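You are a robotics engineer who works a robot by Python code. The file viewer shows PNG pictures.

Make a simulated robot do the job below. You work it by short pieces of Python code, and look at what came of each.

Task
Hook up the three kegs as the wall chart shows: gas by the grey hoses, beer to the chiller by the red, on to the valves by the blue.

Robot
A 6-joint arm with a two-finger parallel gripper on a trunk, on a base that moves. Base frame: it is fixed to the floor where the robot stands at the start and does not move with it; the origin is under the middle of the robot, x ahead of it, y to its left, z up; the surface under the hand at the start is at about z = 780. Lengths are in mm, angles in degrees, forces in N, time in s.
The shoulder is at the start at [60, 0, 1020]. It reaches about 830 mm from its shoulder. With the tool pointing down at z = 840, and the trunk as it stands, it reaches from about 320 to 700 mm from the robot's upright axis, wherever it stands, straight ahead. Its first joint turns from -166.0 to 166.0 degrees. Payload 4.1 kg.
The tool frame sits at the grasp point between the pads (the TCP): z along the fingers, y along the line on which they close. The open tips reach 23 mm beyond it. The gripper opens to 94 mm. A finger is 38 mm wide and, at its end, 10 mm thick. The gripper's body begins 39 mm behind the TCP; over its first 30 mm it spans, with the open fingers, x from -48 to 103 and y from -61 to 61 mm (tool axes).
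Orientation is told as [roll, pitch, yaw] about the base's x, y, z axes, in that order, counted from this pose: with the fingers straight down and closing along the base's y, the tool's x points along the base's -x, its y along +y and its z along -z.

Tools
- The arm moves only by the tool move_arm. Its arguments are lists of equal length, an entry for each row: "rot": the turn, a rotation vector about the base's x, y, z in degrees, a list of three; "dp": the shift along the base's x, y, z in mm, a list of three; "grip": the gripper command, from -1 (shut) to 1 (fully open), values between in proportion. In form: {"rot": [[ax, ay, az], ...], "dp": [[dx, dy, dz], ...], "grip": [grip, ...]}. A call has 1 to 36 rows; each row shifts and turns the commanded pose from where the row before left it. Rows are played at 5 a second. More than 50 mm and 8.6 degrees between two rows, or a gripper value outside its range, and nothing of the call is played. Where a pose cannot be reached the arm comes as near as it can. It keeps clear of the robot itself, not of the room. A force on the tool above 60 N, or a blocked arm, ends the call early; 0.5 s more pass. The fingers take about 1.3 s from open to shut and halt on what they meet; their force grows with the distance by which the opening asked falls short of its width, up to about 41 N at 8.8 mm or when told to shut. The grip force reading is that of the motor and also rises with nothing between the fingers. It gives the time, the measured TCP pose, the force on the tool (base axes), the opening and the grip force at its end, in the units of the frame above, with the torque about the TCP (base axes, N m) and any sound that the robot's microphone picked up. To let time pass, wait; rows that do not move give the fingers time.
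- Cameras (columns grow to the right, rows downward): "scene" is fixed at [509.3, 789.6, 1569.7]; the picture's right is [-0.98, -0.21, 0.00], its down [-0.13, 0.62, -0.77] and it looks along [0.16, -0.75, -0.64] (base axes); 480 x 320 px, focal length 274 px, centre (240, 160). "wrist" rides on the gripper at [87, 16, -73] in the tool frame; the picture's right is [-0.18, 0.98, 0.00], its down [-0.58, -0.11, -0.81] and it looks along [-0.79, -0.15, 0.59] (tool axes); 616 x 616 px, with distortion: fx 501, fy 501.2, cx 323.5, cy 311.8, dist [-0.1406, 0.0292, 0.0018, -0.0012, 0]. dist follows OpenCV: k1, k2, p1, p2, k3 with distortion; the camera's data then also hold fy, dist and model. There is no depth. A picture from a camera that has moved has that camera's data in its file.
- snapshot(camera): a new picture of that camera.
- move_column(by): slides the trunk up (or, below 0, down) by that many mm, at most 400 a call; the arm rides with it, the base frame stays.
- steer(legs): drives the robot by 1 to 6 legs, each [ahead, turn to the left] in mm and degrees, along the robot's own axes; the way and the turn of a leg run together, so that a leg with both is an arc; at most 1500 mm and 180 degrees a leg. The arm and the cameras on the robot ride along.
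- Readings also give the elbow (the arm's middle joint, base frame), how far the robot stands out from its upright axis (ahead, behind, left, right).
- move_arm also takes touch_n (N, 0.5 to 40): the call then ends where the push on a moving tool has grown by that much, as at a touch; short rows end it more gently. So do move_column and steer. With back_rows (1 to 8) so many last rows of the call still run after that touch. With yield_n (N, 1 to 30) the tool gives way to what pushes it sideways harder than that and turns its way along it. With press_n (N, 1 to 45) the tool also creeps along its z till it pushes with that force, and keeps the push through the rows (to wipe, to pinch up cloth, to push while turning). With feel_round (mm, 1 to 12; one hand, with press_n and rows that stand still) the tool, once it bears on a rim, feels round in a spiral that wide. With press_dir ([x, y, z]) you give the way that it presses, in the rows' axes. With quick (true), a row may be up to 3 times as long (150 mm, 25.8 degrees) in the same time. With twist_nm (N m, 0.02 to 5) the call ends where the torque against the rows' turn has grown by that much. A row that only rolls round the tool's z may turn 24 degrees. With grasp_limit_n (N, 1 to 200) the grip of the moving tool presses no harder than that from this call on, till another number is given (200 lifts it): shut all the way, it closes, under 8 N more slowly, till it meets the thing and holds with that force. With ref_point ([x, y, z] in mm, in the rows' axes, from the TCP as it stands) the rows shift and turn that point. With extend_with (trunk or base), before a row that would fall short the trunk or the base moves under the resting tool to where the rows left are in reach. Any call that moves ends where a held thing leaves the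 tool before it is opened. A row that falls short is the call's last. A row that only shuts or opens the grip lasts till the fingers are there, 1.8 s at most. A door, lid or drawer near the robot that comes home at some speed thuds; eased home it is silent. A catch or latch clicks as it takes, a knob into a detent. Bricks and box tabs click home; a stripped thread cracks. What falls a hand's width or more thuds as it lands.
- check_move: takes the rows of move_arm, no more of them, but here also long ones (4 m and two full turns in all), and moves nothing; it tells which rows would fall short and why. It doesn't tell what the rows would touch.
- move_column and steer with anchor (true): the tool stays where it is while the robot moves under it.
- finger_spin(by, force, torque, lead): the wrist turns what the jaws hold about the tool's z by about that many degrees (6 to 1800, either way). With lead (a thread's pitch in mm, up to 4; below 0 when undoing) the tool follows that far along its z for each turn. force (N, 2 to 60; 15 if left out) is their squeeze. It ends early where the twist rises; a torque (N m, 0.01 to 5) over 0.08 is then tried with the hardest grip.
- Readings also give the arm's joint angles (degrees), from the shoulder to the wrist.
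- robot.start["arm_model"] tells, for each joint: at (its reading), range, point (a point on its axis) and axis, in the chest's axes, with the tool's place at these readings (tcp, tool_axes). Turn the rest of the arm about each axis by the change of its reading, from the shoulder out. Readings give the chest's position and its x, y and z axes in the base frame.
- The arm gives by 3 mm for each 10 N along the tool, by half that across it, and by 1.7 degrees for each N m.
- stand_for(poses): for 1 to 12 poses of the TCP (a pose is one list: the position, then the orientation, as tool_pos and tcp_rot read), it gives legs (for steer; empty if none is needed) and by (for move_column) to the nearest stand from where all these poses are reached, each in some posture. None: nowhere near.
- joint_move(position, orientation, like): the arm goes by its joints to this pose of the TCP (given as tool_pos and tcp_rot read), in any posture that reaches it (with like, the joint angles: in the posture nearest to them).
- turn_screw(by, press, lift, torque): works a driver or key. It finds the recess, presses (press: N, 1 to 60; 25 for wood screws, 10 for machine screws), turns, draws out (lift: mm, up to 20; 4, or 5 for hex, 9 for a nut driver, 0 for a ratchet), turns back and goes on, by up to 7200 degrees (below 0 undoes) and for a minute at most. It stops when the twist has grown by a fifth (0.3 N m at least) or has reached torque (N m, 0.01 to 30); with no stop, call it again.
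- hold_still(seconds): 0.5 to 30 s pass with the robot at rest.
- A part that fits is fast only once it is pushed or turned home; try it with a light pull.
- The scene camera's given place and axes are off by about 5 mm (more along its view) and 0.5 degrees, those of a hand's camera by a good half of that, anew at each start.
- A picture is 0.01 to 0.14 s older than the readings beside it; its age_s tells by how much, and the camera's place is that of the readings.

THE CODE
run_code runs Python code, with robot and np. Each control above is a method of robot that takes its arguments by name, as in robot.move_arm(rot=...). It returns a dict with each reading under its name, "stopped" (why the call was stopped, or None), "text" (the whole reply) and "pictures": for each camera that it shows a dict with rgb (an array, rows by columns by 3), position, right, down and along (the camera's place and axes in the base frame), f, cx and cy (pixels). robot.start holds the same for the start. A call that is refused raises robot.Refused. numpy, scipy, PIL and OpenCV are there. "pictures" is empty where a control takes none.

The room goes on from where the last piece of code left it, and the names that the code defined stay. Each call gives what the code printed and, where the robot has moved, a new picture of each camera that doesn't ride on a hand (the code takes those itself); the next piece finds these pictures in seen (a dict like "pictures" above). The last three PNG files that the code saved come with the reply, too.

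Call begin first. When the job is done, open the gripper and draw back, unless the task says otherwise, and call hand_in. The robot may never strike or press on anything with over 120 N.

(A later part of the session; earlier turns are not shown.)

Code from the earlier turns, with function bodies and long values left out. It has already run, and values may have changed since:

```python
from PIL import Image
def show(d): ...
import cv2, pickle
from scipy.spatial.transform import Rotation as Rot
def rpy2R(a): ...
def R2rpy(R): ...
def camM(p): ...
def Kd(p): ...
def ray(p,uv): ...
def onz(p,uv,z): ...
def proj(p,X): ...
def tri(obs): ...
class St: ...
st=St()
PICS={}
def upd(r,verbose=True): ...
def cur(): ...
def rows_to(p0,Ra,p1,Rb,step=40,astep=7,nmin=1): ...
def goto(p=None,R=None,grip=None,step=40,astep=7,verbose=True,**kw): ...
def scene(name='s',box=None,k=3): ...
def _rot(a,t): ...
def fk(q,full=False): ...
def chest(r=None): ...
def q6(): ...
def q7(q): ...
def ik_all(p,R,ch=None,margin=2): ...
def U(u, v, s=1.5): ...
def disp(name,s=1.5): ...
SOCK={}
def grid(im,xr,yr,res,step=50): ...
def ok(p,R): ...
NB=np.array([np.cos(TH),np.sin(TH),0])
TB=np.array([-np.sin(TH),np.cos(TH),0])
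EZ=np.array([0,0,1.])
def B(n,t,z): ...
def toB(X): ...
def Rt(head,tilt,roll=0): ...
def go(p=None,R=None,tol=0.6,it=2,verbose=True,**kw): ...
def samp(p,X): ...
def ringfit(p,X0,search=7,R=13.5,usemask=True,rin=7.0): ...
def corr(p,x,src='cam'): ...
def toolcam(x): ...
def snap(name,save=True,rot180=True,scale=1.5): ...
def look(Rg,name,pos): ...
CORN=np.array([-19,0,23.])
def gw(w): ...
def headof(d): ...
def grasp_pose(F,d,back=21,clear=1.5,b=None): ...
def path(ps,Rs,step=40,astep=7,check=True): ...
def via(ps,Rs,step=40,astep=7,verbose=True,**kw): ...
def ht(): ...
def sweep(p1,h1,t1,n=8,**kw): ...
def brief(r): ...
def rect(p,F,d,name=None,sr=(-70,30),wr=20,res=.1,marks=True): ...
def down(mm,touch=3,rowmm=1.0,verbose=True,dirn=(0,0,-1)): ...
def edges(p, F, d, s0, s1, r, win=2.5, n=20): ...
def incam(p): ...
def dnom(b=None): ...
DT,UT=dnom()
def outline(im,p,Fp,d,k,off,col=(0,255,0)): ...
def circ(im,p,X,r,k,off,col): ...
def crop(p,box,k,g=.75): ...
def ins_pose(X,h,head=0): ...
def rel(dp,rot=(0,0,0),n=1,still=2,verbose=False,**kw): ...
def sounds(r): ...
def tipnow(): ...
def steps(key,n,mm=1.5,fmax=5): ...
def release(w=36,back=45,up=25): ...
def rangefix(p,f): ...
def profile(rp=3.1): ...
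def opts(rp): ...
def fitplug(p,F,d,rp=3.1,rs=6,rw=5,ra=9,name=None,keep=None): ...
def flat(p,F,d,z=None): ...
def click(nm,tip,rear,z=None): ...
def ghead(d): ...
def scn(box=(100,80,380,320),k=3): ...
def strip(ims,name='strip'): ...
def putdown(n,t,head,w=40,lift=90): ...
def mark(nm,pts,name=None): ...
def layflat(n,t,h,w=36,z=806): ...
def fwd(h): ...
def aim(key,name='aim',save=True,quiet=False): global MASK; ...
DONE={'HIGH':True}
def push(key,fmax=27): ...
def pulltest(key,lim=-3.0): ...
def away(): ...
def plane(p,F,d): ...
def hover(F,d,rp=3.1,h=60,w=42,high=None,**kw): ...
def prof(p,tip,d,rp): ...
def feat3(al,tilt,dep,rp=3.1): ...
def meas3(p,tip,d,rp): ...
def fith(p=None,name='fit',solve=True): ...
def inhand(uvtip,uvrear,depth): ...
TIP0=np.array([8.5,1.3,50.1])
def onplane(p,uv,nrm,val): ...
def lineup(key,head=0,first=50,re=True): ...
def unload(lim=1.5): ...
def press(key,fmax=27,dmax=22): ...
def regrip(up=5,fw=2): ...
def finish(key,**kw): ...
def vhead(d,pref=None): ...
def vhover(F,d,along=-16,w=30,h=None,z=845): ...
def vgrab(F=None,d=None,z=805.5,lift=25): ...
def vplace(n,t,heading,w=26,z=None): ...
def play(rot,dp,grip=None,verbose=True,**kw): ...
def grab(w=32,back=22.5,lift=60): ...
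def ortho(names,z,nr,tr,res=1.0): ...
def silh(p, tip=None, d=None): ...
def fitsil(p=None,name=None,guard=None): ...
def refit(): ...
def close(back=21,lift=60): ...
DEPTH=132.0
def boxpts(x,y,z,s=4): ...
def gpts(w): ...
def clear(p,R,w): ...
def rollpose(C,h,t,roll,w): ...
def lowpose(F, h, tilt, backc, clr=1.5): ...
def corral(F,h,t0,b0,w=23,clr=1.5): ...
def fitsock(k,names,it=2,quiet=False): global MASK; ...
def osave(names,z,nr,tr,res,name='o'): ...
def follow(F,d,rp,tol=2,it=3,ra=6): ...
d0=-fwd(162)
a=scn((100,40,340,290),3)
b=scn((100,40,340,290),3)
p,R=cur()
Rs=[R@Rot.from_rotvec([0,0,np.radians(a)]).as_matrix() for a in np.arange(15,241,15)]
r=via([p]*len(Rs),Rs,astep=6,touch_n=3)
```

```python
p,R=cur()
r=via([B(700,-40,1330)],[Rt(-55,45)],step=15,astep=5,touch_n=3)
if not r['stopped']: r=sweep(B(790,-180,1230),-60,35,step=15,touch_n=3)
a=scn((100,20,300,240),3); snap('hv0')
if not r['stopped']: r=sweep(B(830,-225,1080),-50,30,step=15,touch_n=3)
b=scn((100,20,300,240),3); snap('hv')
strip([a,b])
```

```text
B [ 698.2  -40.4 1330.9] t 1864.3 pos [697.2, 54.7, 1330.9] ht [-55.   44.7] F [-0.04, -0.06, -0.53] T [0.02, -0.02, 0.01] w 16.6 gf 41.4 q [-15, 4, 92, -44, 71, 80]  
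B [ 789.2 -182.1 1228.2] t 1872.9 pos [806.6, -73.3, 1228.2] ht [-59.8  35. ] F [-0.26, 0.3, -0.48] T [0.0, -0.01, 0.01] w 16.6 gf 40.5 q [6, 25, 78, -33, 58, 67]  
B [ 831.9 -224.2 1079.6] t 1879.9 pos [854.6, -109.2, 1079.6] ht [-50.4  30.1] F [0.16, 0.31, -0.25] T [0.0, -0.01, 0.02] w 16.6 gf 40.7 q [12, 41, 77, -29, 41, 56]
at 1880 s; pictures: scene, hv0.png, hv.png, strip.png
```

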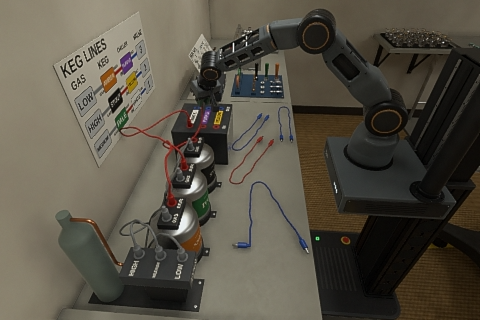

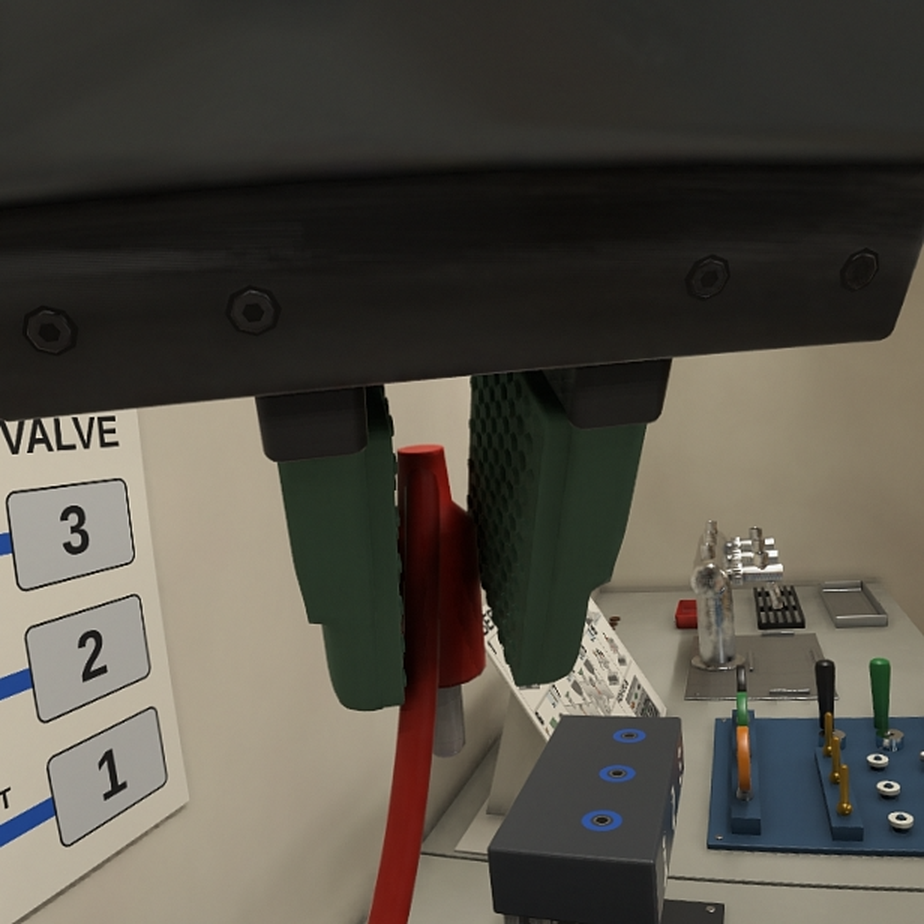

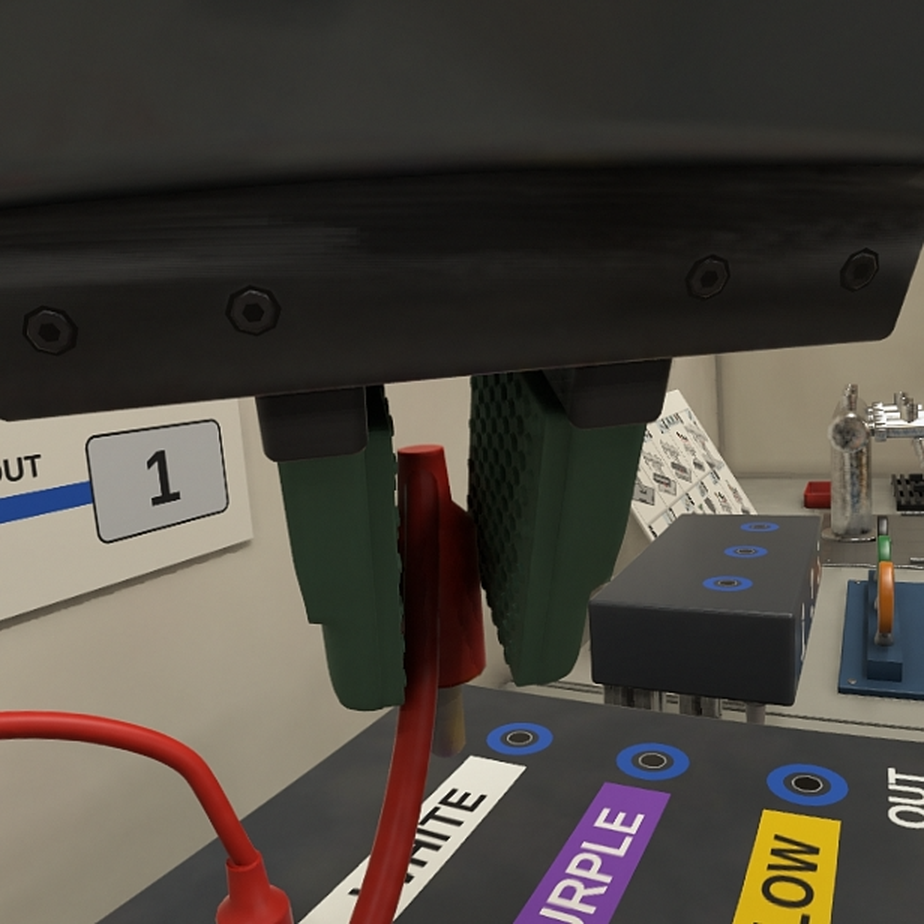

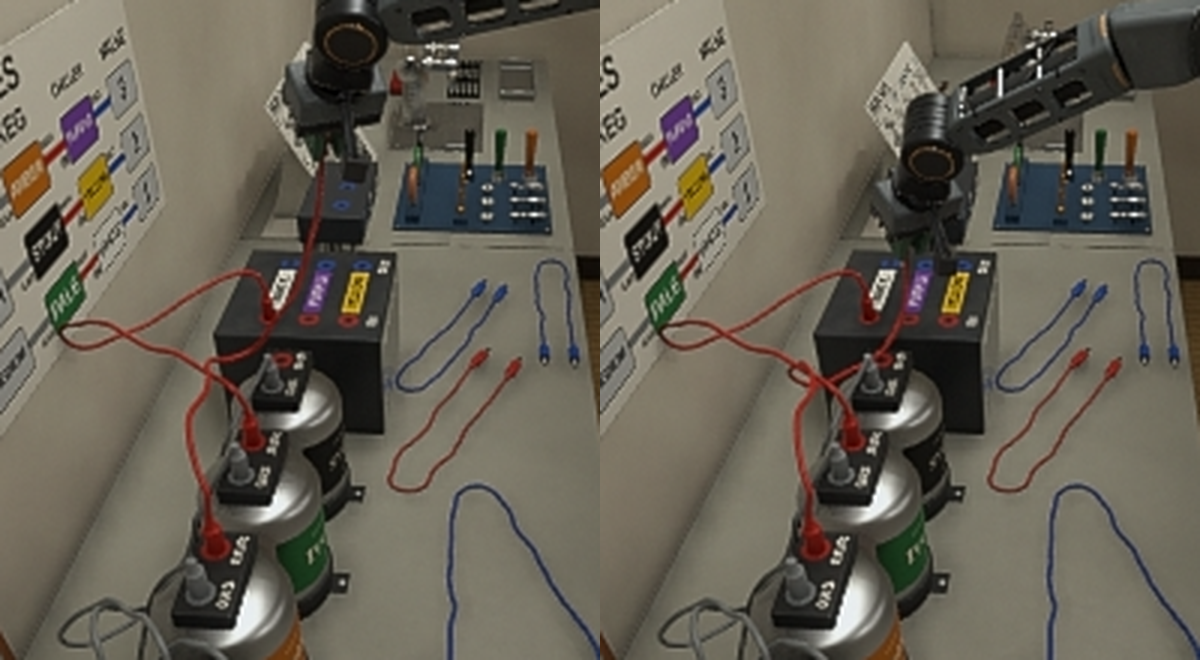

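```python
r=via(*zip(*[ins_pose(SOCK['Pu_in'],h_,-35) for h_ in (50,24)]),step=8,touch_n=3)
e=aim('Pu_in'); snap('hv'); scn((130,80,300,220),6).save('s.png')
```

```text
B [ 825.7 -219.2 1027.2] t 1882.7 pos [847.8, -105.1, 1027.2] ht [-34.7  30. ] F [-0.34, -0.07, -0.23] T [0.04, -0.01, 0.02] w 16.6 gf 41.0 q [14, 43, 84, -24, 26, 39]  
ring (array([ 844.5, -229.7,  949.6]), 'R 13.28 sc 0.86 n 72') tip-socket [-1.5  0.7 25. ] dir [0.4 0.2]
at 1883 s; pictures: scene, aim.png, hv.png, s.png
```

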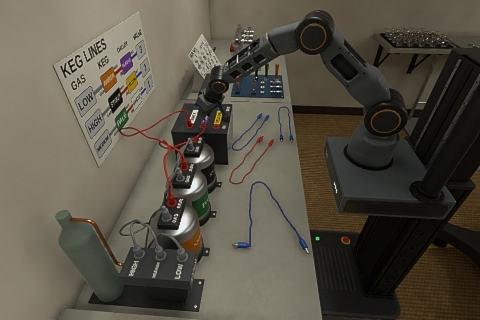

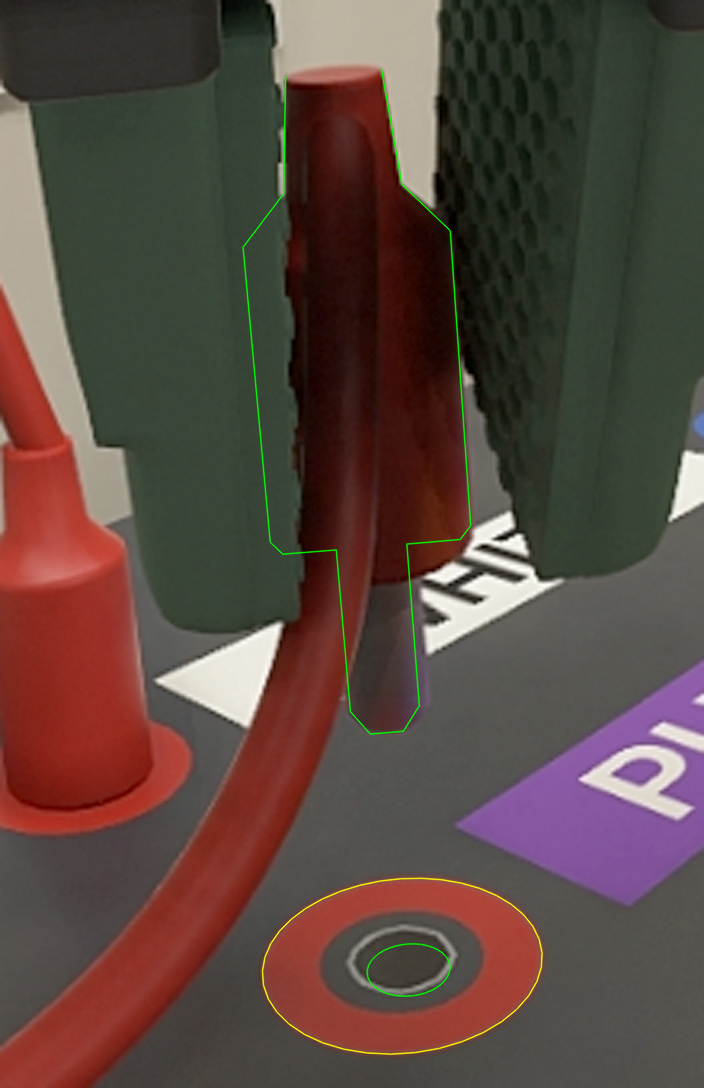

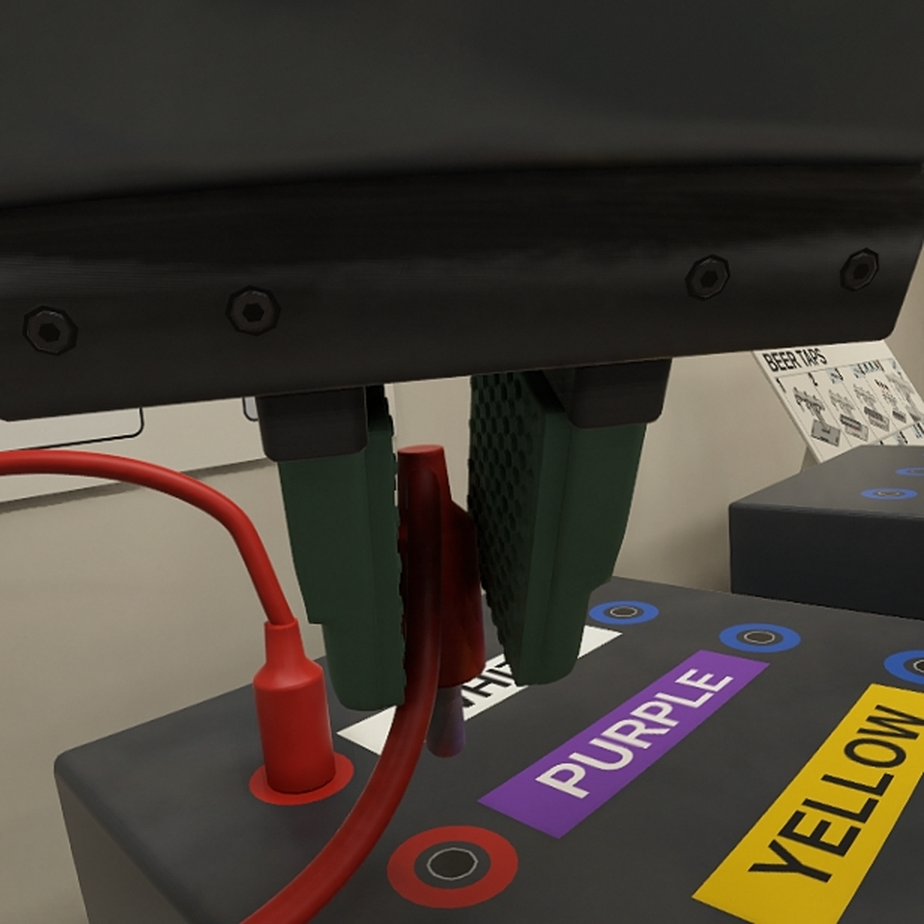

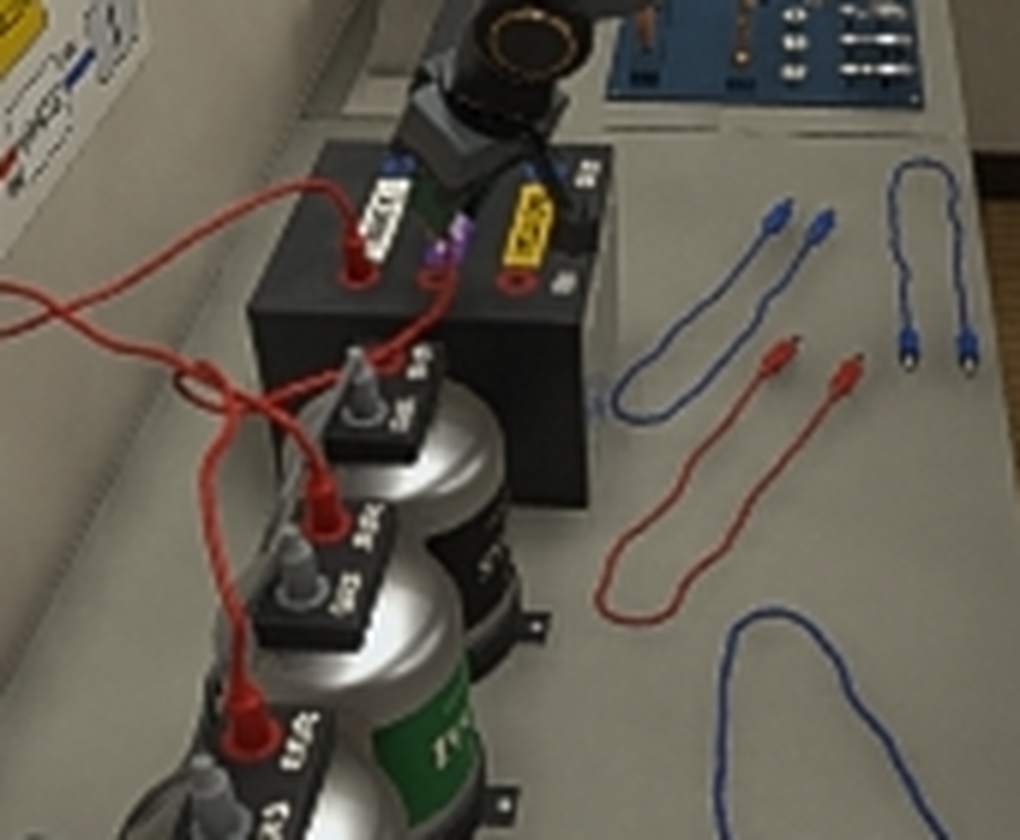

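```python
SOCK['Pu_in']=B(844,-230,949.5)
lineup('Pu_in',head=-35,first=0,re=False)
```

```text
ring (array([ 844.9, -230. ,  948.8]), 'R 13.16 sc 0.81 n 72') tip-socket [-1.6 -1.  20.4] dir [0.2 0.4]
ring (array([ 844.2, -229.4,  949. ]), 'R 13.19 sc 0.72 n 66') tip-socket [ 1.2  0.3 10.8] dir [0.3 0.4]
ring NONE tip-socket [2.  0.6 4.6] dir [0.2 0.3]
at 1886 s; pictures: scene, aim.png
```

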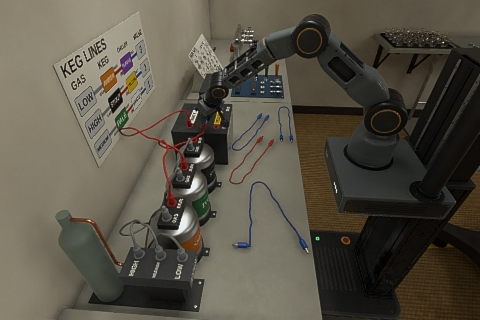

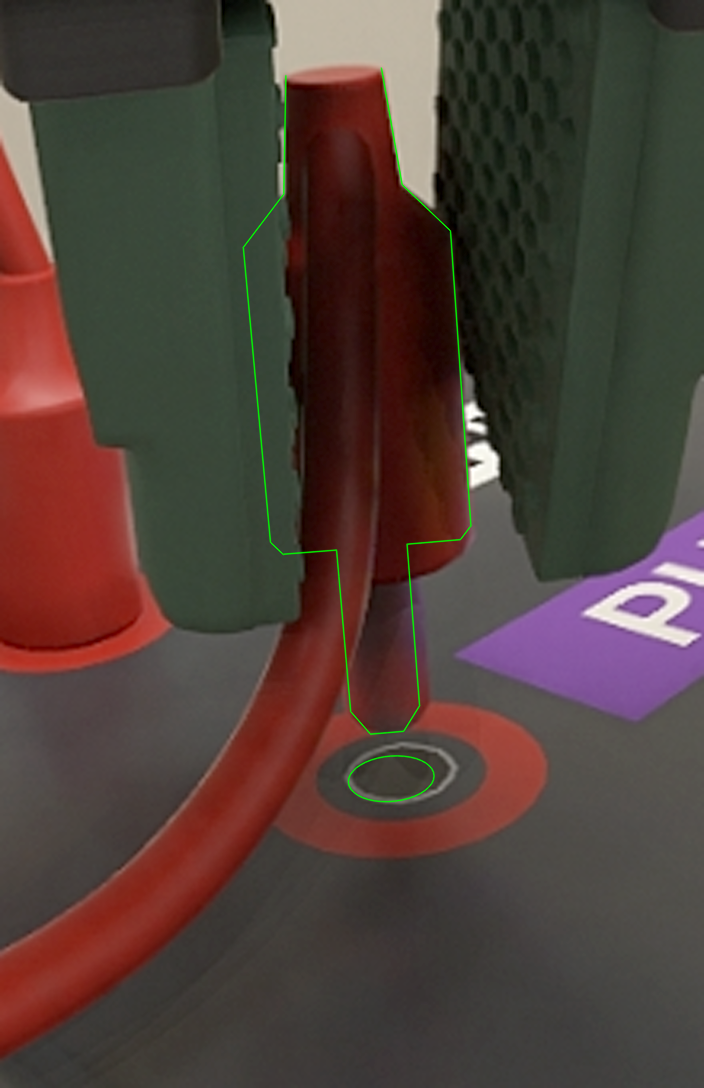

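```python
st.e=1.2*NB+0.5*TB+4.9*EZ; st.z0=tipnow()[2]-4.9
okk=push('Pu_in',fmax=20); snap('hv')
```

```text
ring NONE tip-socket [0.8 0.5 2.2] dir [0.3 0.3]
-0.8:[0, 0, 0] 0.4:[0, -1, 0] 4.0:[0, 0, 1] 4.9:[1, 1, 1] 6.4:[1, 3, 3] 8.0:[0, 2, 5] 11.4:[-1, 2, 4] 11.6:[-1, 0, 5] 11.6:[-1, 0, 8] 11.8:[-3, 0, 12] 12.8:[-3, 0, 14] 16.2:[-3, 1, 15] 15.1:[-1, 0, 16] 15.4:[-1, 0, 17] 16.4:[0, -2, 18] 17.8:[2, -1, 21]
NOT SEATED
at 1902 s; pictures: scene, z.png, hv.png
```

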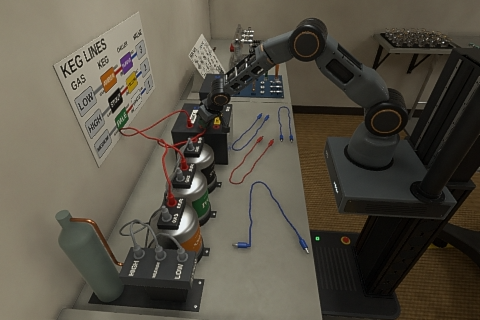

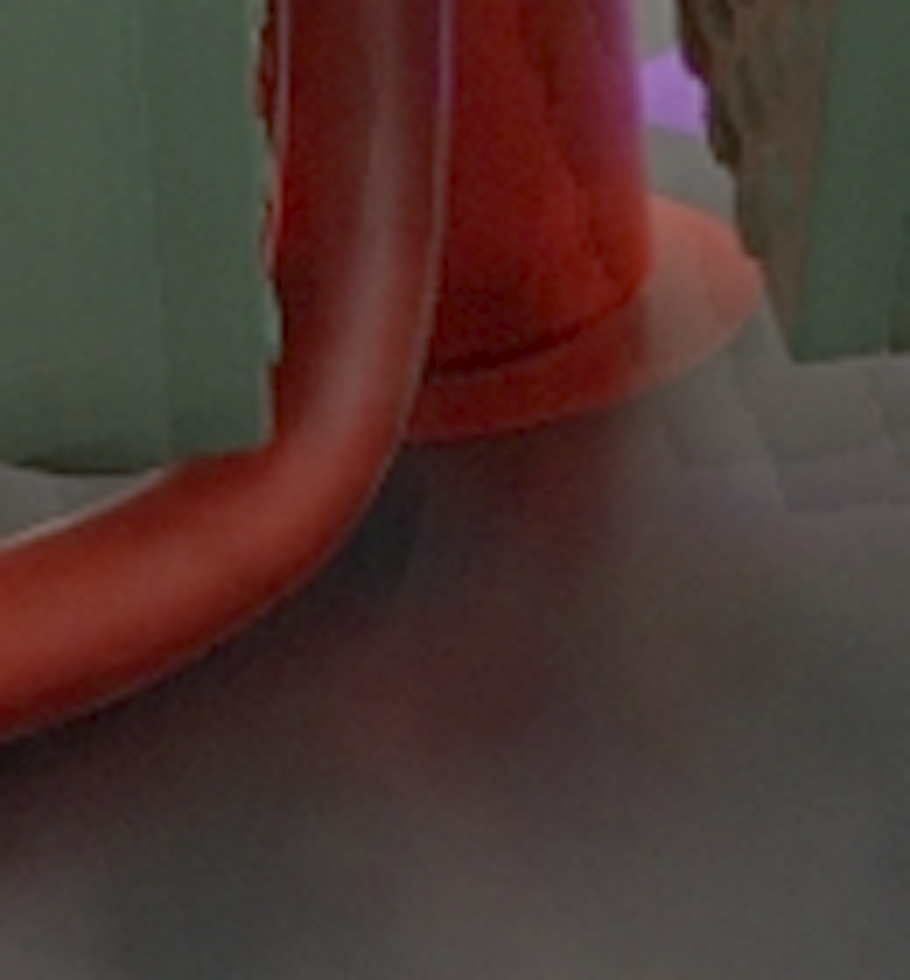

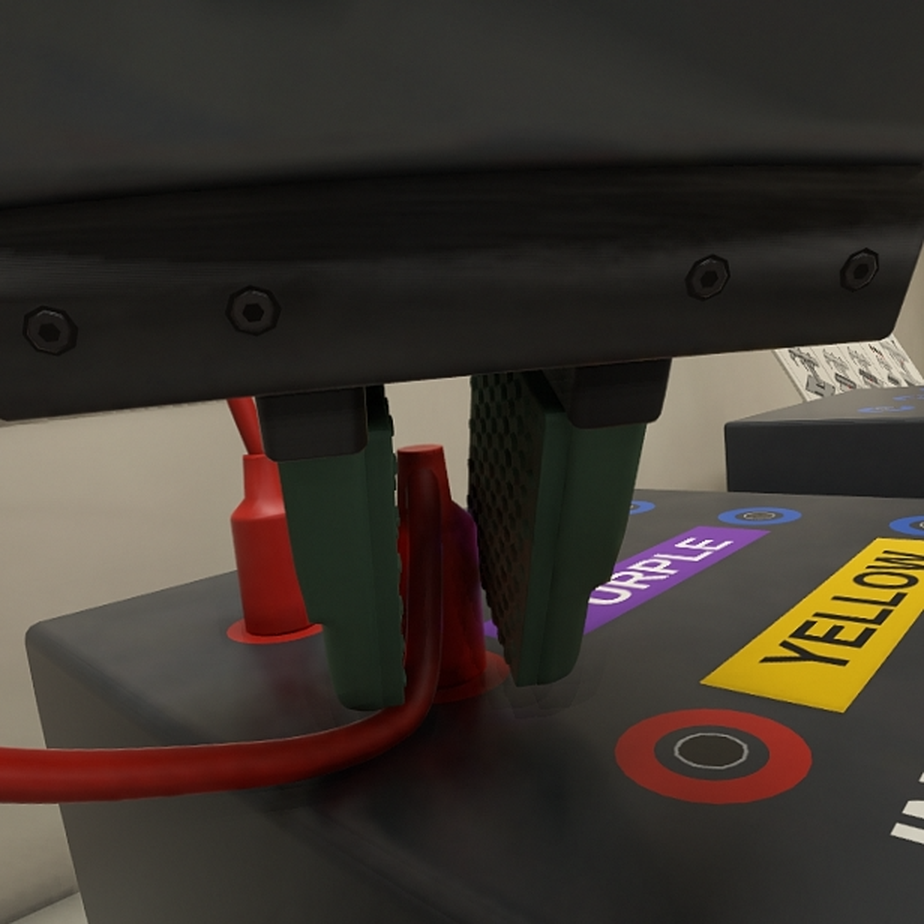

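```python
regrip(up=7,fw=7); Image.fromarray(PICS['rg']['rgb'][::-1,::-1]).resize((924,924),Image.LANCZOS).save('rg.png'); snap('hv')
```

```text
unloaded at depth 17.1 [1.5, -0.12, -0.98]
t 1908.3 pos [856.7, -108.2, 991.5] ht [-34.9  29.8] F [-1.1, 1.96, -0.11] T [0.11, 0.03, 0.01] w 16.5 gf 41.2 q [14, 48, 82, -26, 24, 42]
at 1908 s; pictures: scene, rg.png, hv.png
```

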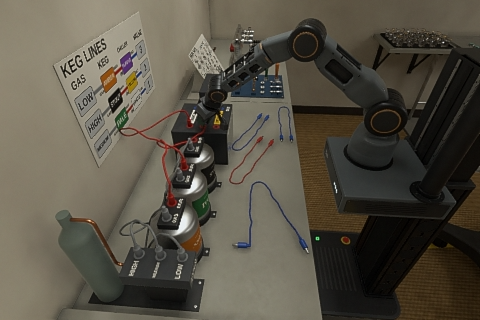

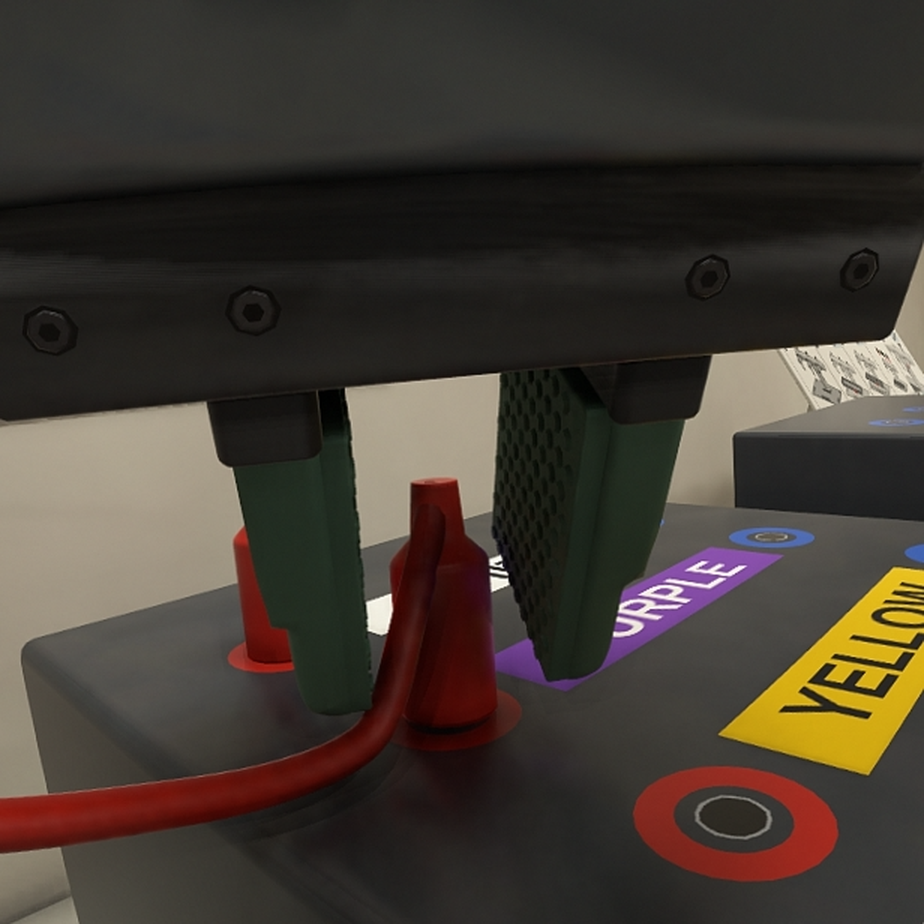

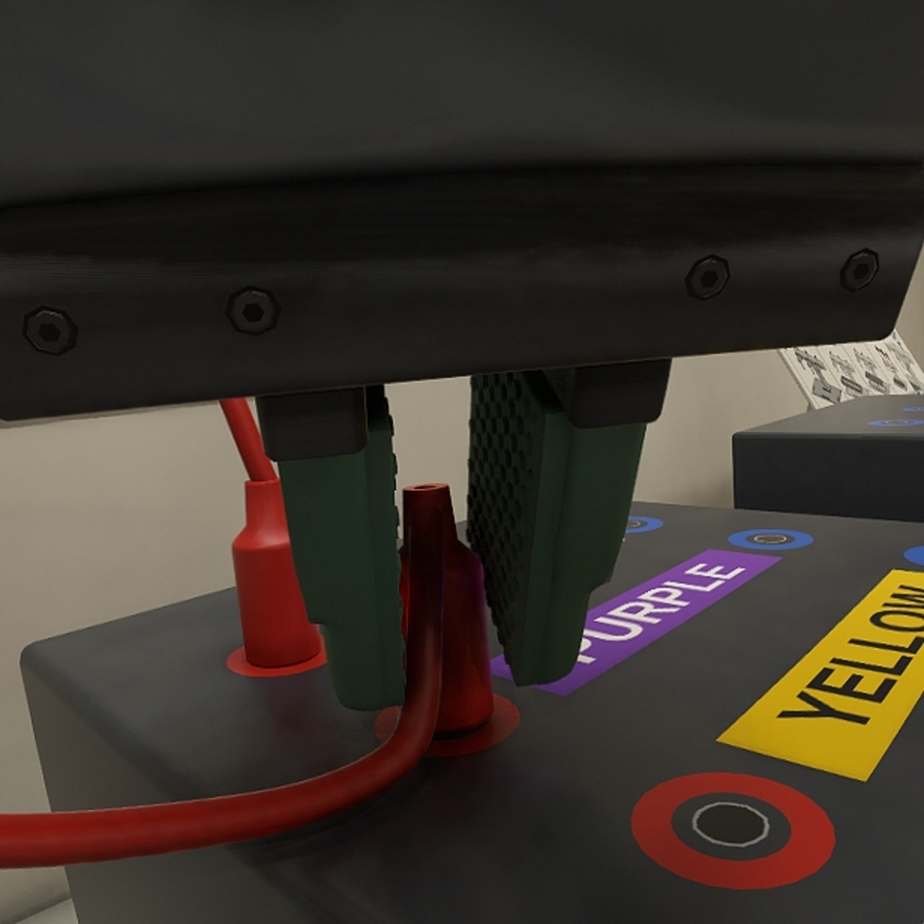

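```python
okk=press('Pu_in',fmax=24,dmax=24)
if okk:
    okk=pulltest('Pu_in')
    if okk:
        f=np.array(st.last['mean force']); rel(np.r_[f[:2]*.3,min(0,f[2]*.3)]); rel([0,0,0],grip=gw(30),still=3)
        rel(-10*fwd(-35)+45*EZ,n=6,verbose=True); DONE['Pu_in']=True
snap('done'); scn((130,80,300,220),6).save('s.png')
```

```text
16.7:[-1, 1, 3] 16.7:[-4, 3, 7] 16.8:[-4, 1, 8] 16.6:[-2, 1, 10]['heard: snap']
SNAP
home 18.3 [-1.8, -0.06, 10.56] []
pull -0.0:4.5 -0.0:1.8 -0.0:2.9 -0.1:-0.1 -0.1:-4.3
t 1922.1 pos [847.9, -101.5, 1036.0] ht [-35.   29.9] F [0.39, -0.43, 0.13] T [0.02, -0.01, 0.04] w 29.5 gf 0.1 q [14, 42, 84, -24, 28, 40]
at 1922 s; pictures: scene, done.png, s.png
```

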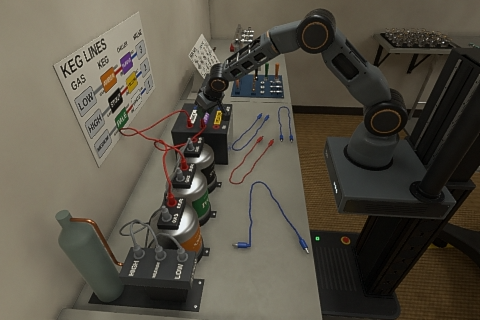

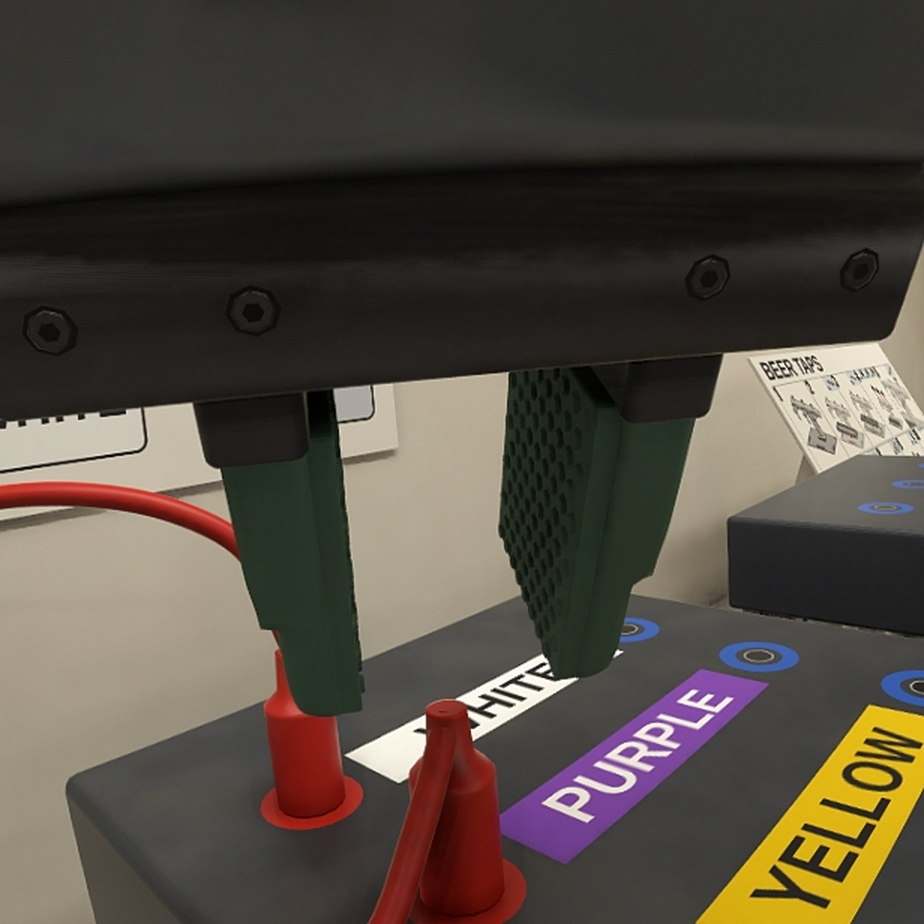

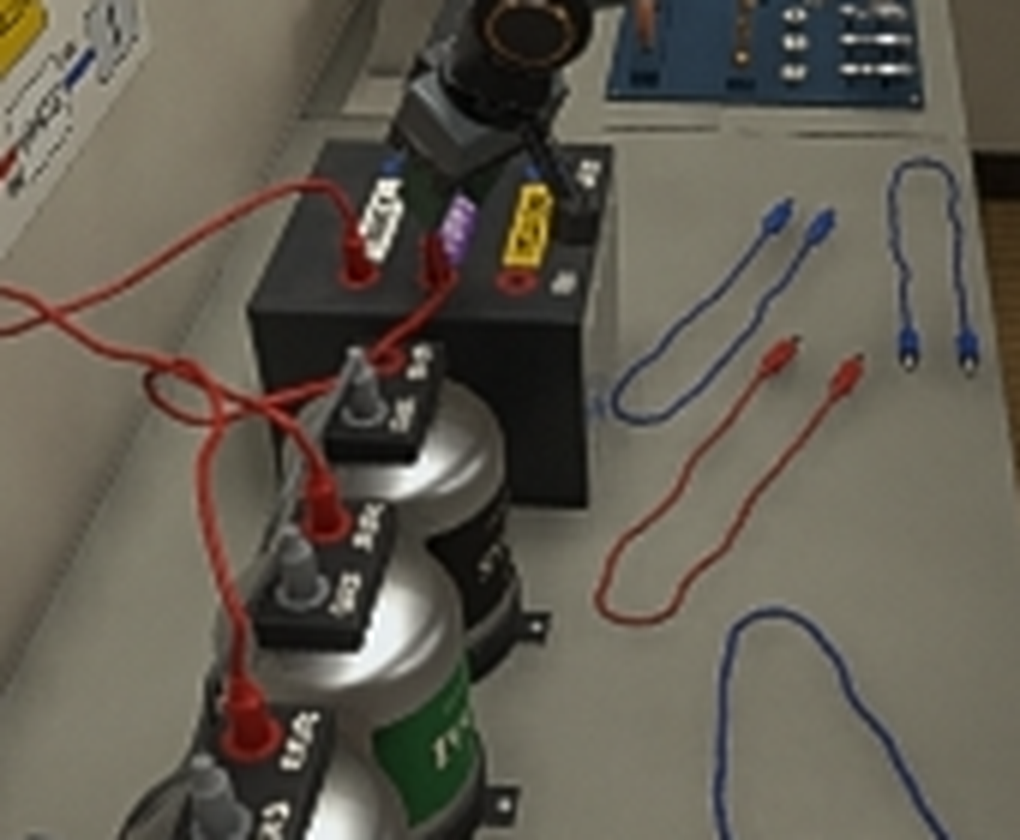

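```python
sweep(B(790,-200,1110),-20,20,step=25,grip=1,verbose=False)
sweep(B(800,-140,1110),0,-10,step=25,grip=1); snap('c1')
sweep(B(640,-200,1080),0,-10,step=30,grip=1,verbose=False)
sweep(B(560,-330,980),-10,-22,step=30,grip=1,verbose=False); snap('b2')
```

```text
B [ 797.8 -140.1 1110. ] t 1926.3 pos [809.4, -30.5, 1110.0] ht [-0.  -9.8] F [0.45, 0.0, 0.29] T [0.01, -0.02, -0.01] w 93.8 gf 0.1 q [10, 49, 55, -2, 86, -9]
at 1931 s; pictures: scene, c1.png, b2.png
```

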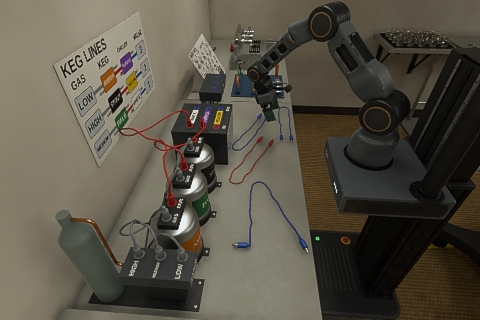

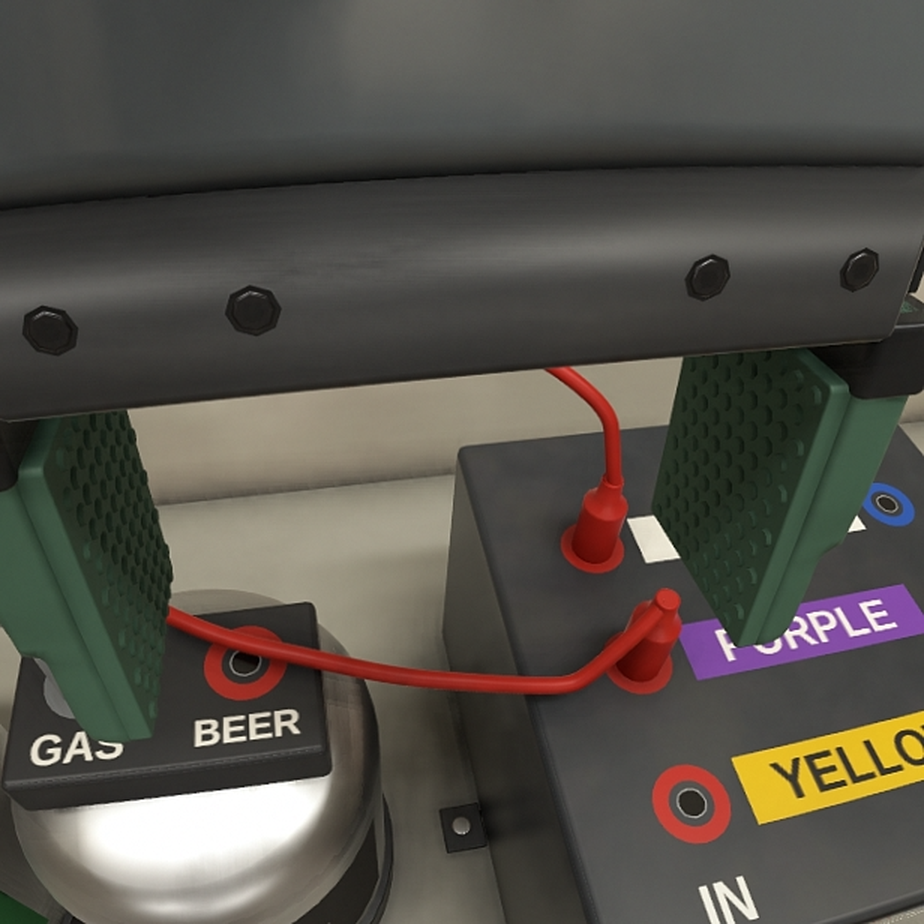

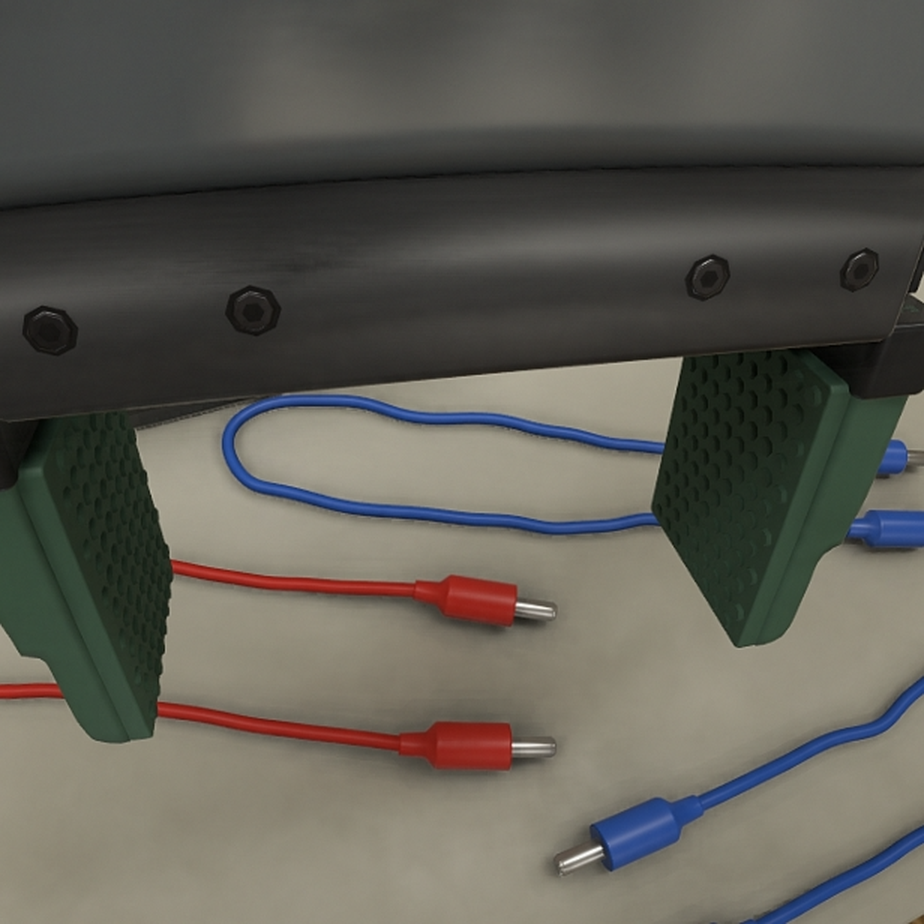

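```python
sweep(B(660,-180,1080),0,10,step=30,grip=1,verbose=False)
sweep(B(760,-120,1050),0,25,step=25,grip=1); snap('c2')
pts=[(170,612),(245,645),(330,667),(420,682),(500,686),(565,685)]
im=cv2.resize(PICS['c2']['rgb'],(924,924),interpolation=cv2.INTER_CUBIC)
for uv in pts:
    for z in range(950,1011,10):
        X=onz(PICS['c1'],U(*uv),z); cv2.circle(im,tuple(((proj(PICS['c2'],X)+.5)*1.5-.5).round().astype(int).tolist()),2,(0,255,0) if z!=980 else (255,255,0),-1)
    print(toB(onz(PICS['c1'],U(*uv),980)),toB(onz(PICS['c1'],U(*uv),990)))
Image.fromarray(im[::-1,::-1]).save('c2.png')
```

```text
B [ 758.4 -121.9 1052.2] t 1934.8 pos [767.9, -17.8, 1052.2] ht [-0.1 24.8] F [0.64, 0.12, 0.46] T [-0.02, 0.02, 0.0] w 93.8 gf 0.1 q [11, 27, 104, 12, 24, -20]  
[869.9 -66.1 980. ] [863.2 -68.6 990. ]
[853.9 -91.  980. ] [848.  -92.4 990. ]
[ 842.2 -117.6  980. ] [ 836.8 -117.8  990. ]
[ 832.7 -145.1  980. ] [ 827.8 -143.9  990. ]
[ 827.3 -169.7  980. ] [ 822.6 -167.5  990. ]
[ 824.2 -190.3  980. ] [ 819.6 -187.1  990. ]
at 1935 s; pictures: scene, c2.png
```

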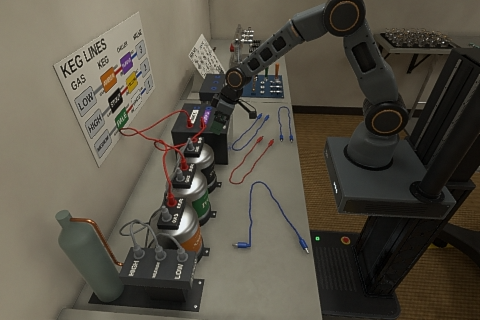

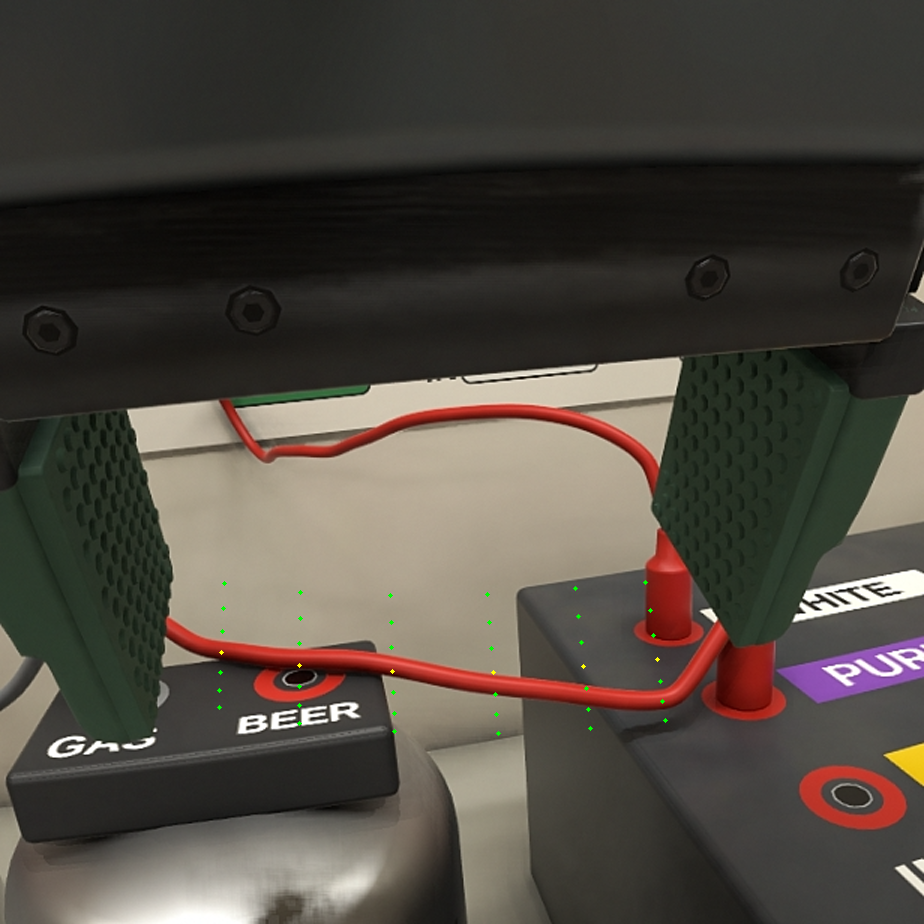

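```python
R=Rt(0,12)
def cp(n,t,z): return B(n,t,z)-R@CORN
via([cp(812,-142,1030)],[R],step=15,grip=gw(2),verbose=False)
r=via([cp(815,-142,958)],[R],step=6,touch_n=2); snap('hv0')
if not r['stopped']: r=via([cp(905,-142,955)],[R],step=5,touch_n=3)
snap('hv'); scn((130,80,300,220),6).save('s.png')
```

```text
B [ 792.7 -141.9  977.2] t 1939.7 pos [804.6, -33.0, 977.2] ht [-0.1 11.8] F [-0.04, 0.44, -0.49] T [0.02, 0.0, -0.02] w 2.4 gf 0.1 q [11, 46, 85, 3, 38, -14]  
B [ 880.2 -142.   973.4] t 1943.9 pos [891.3, -21.2, 973.4] ht [-0.  11.7] F [0.17, -0.3, 0.2] T [-0.03, -0.01, -0.04] w 2.4 gf 0.0 q [10, 63, 53, 3, 53, -11]
at 1944 s; pictures: scene, hv0.png, hv.png, s.png
```

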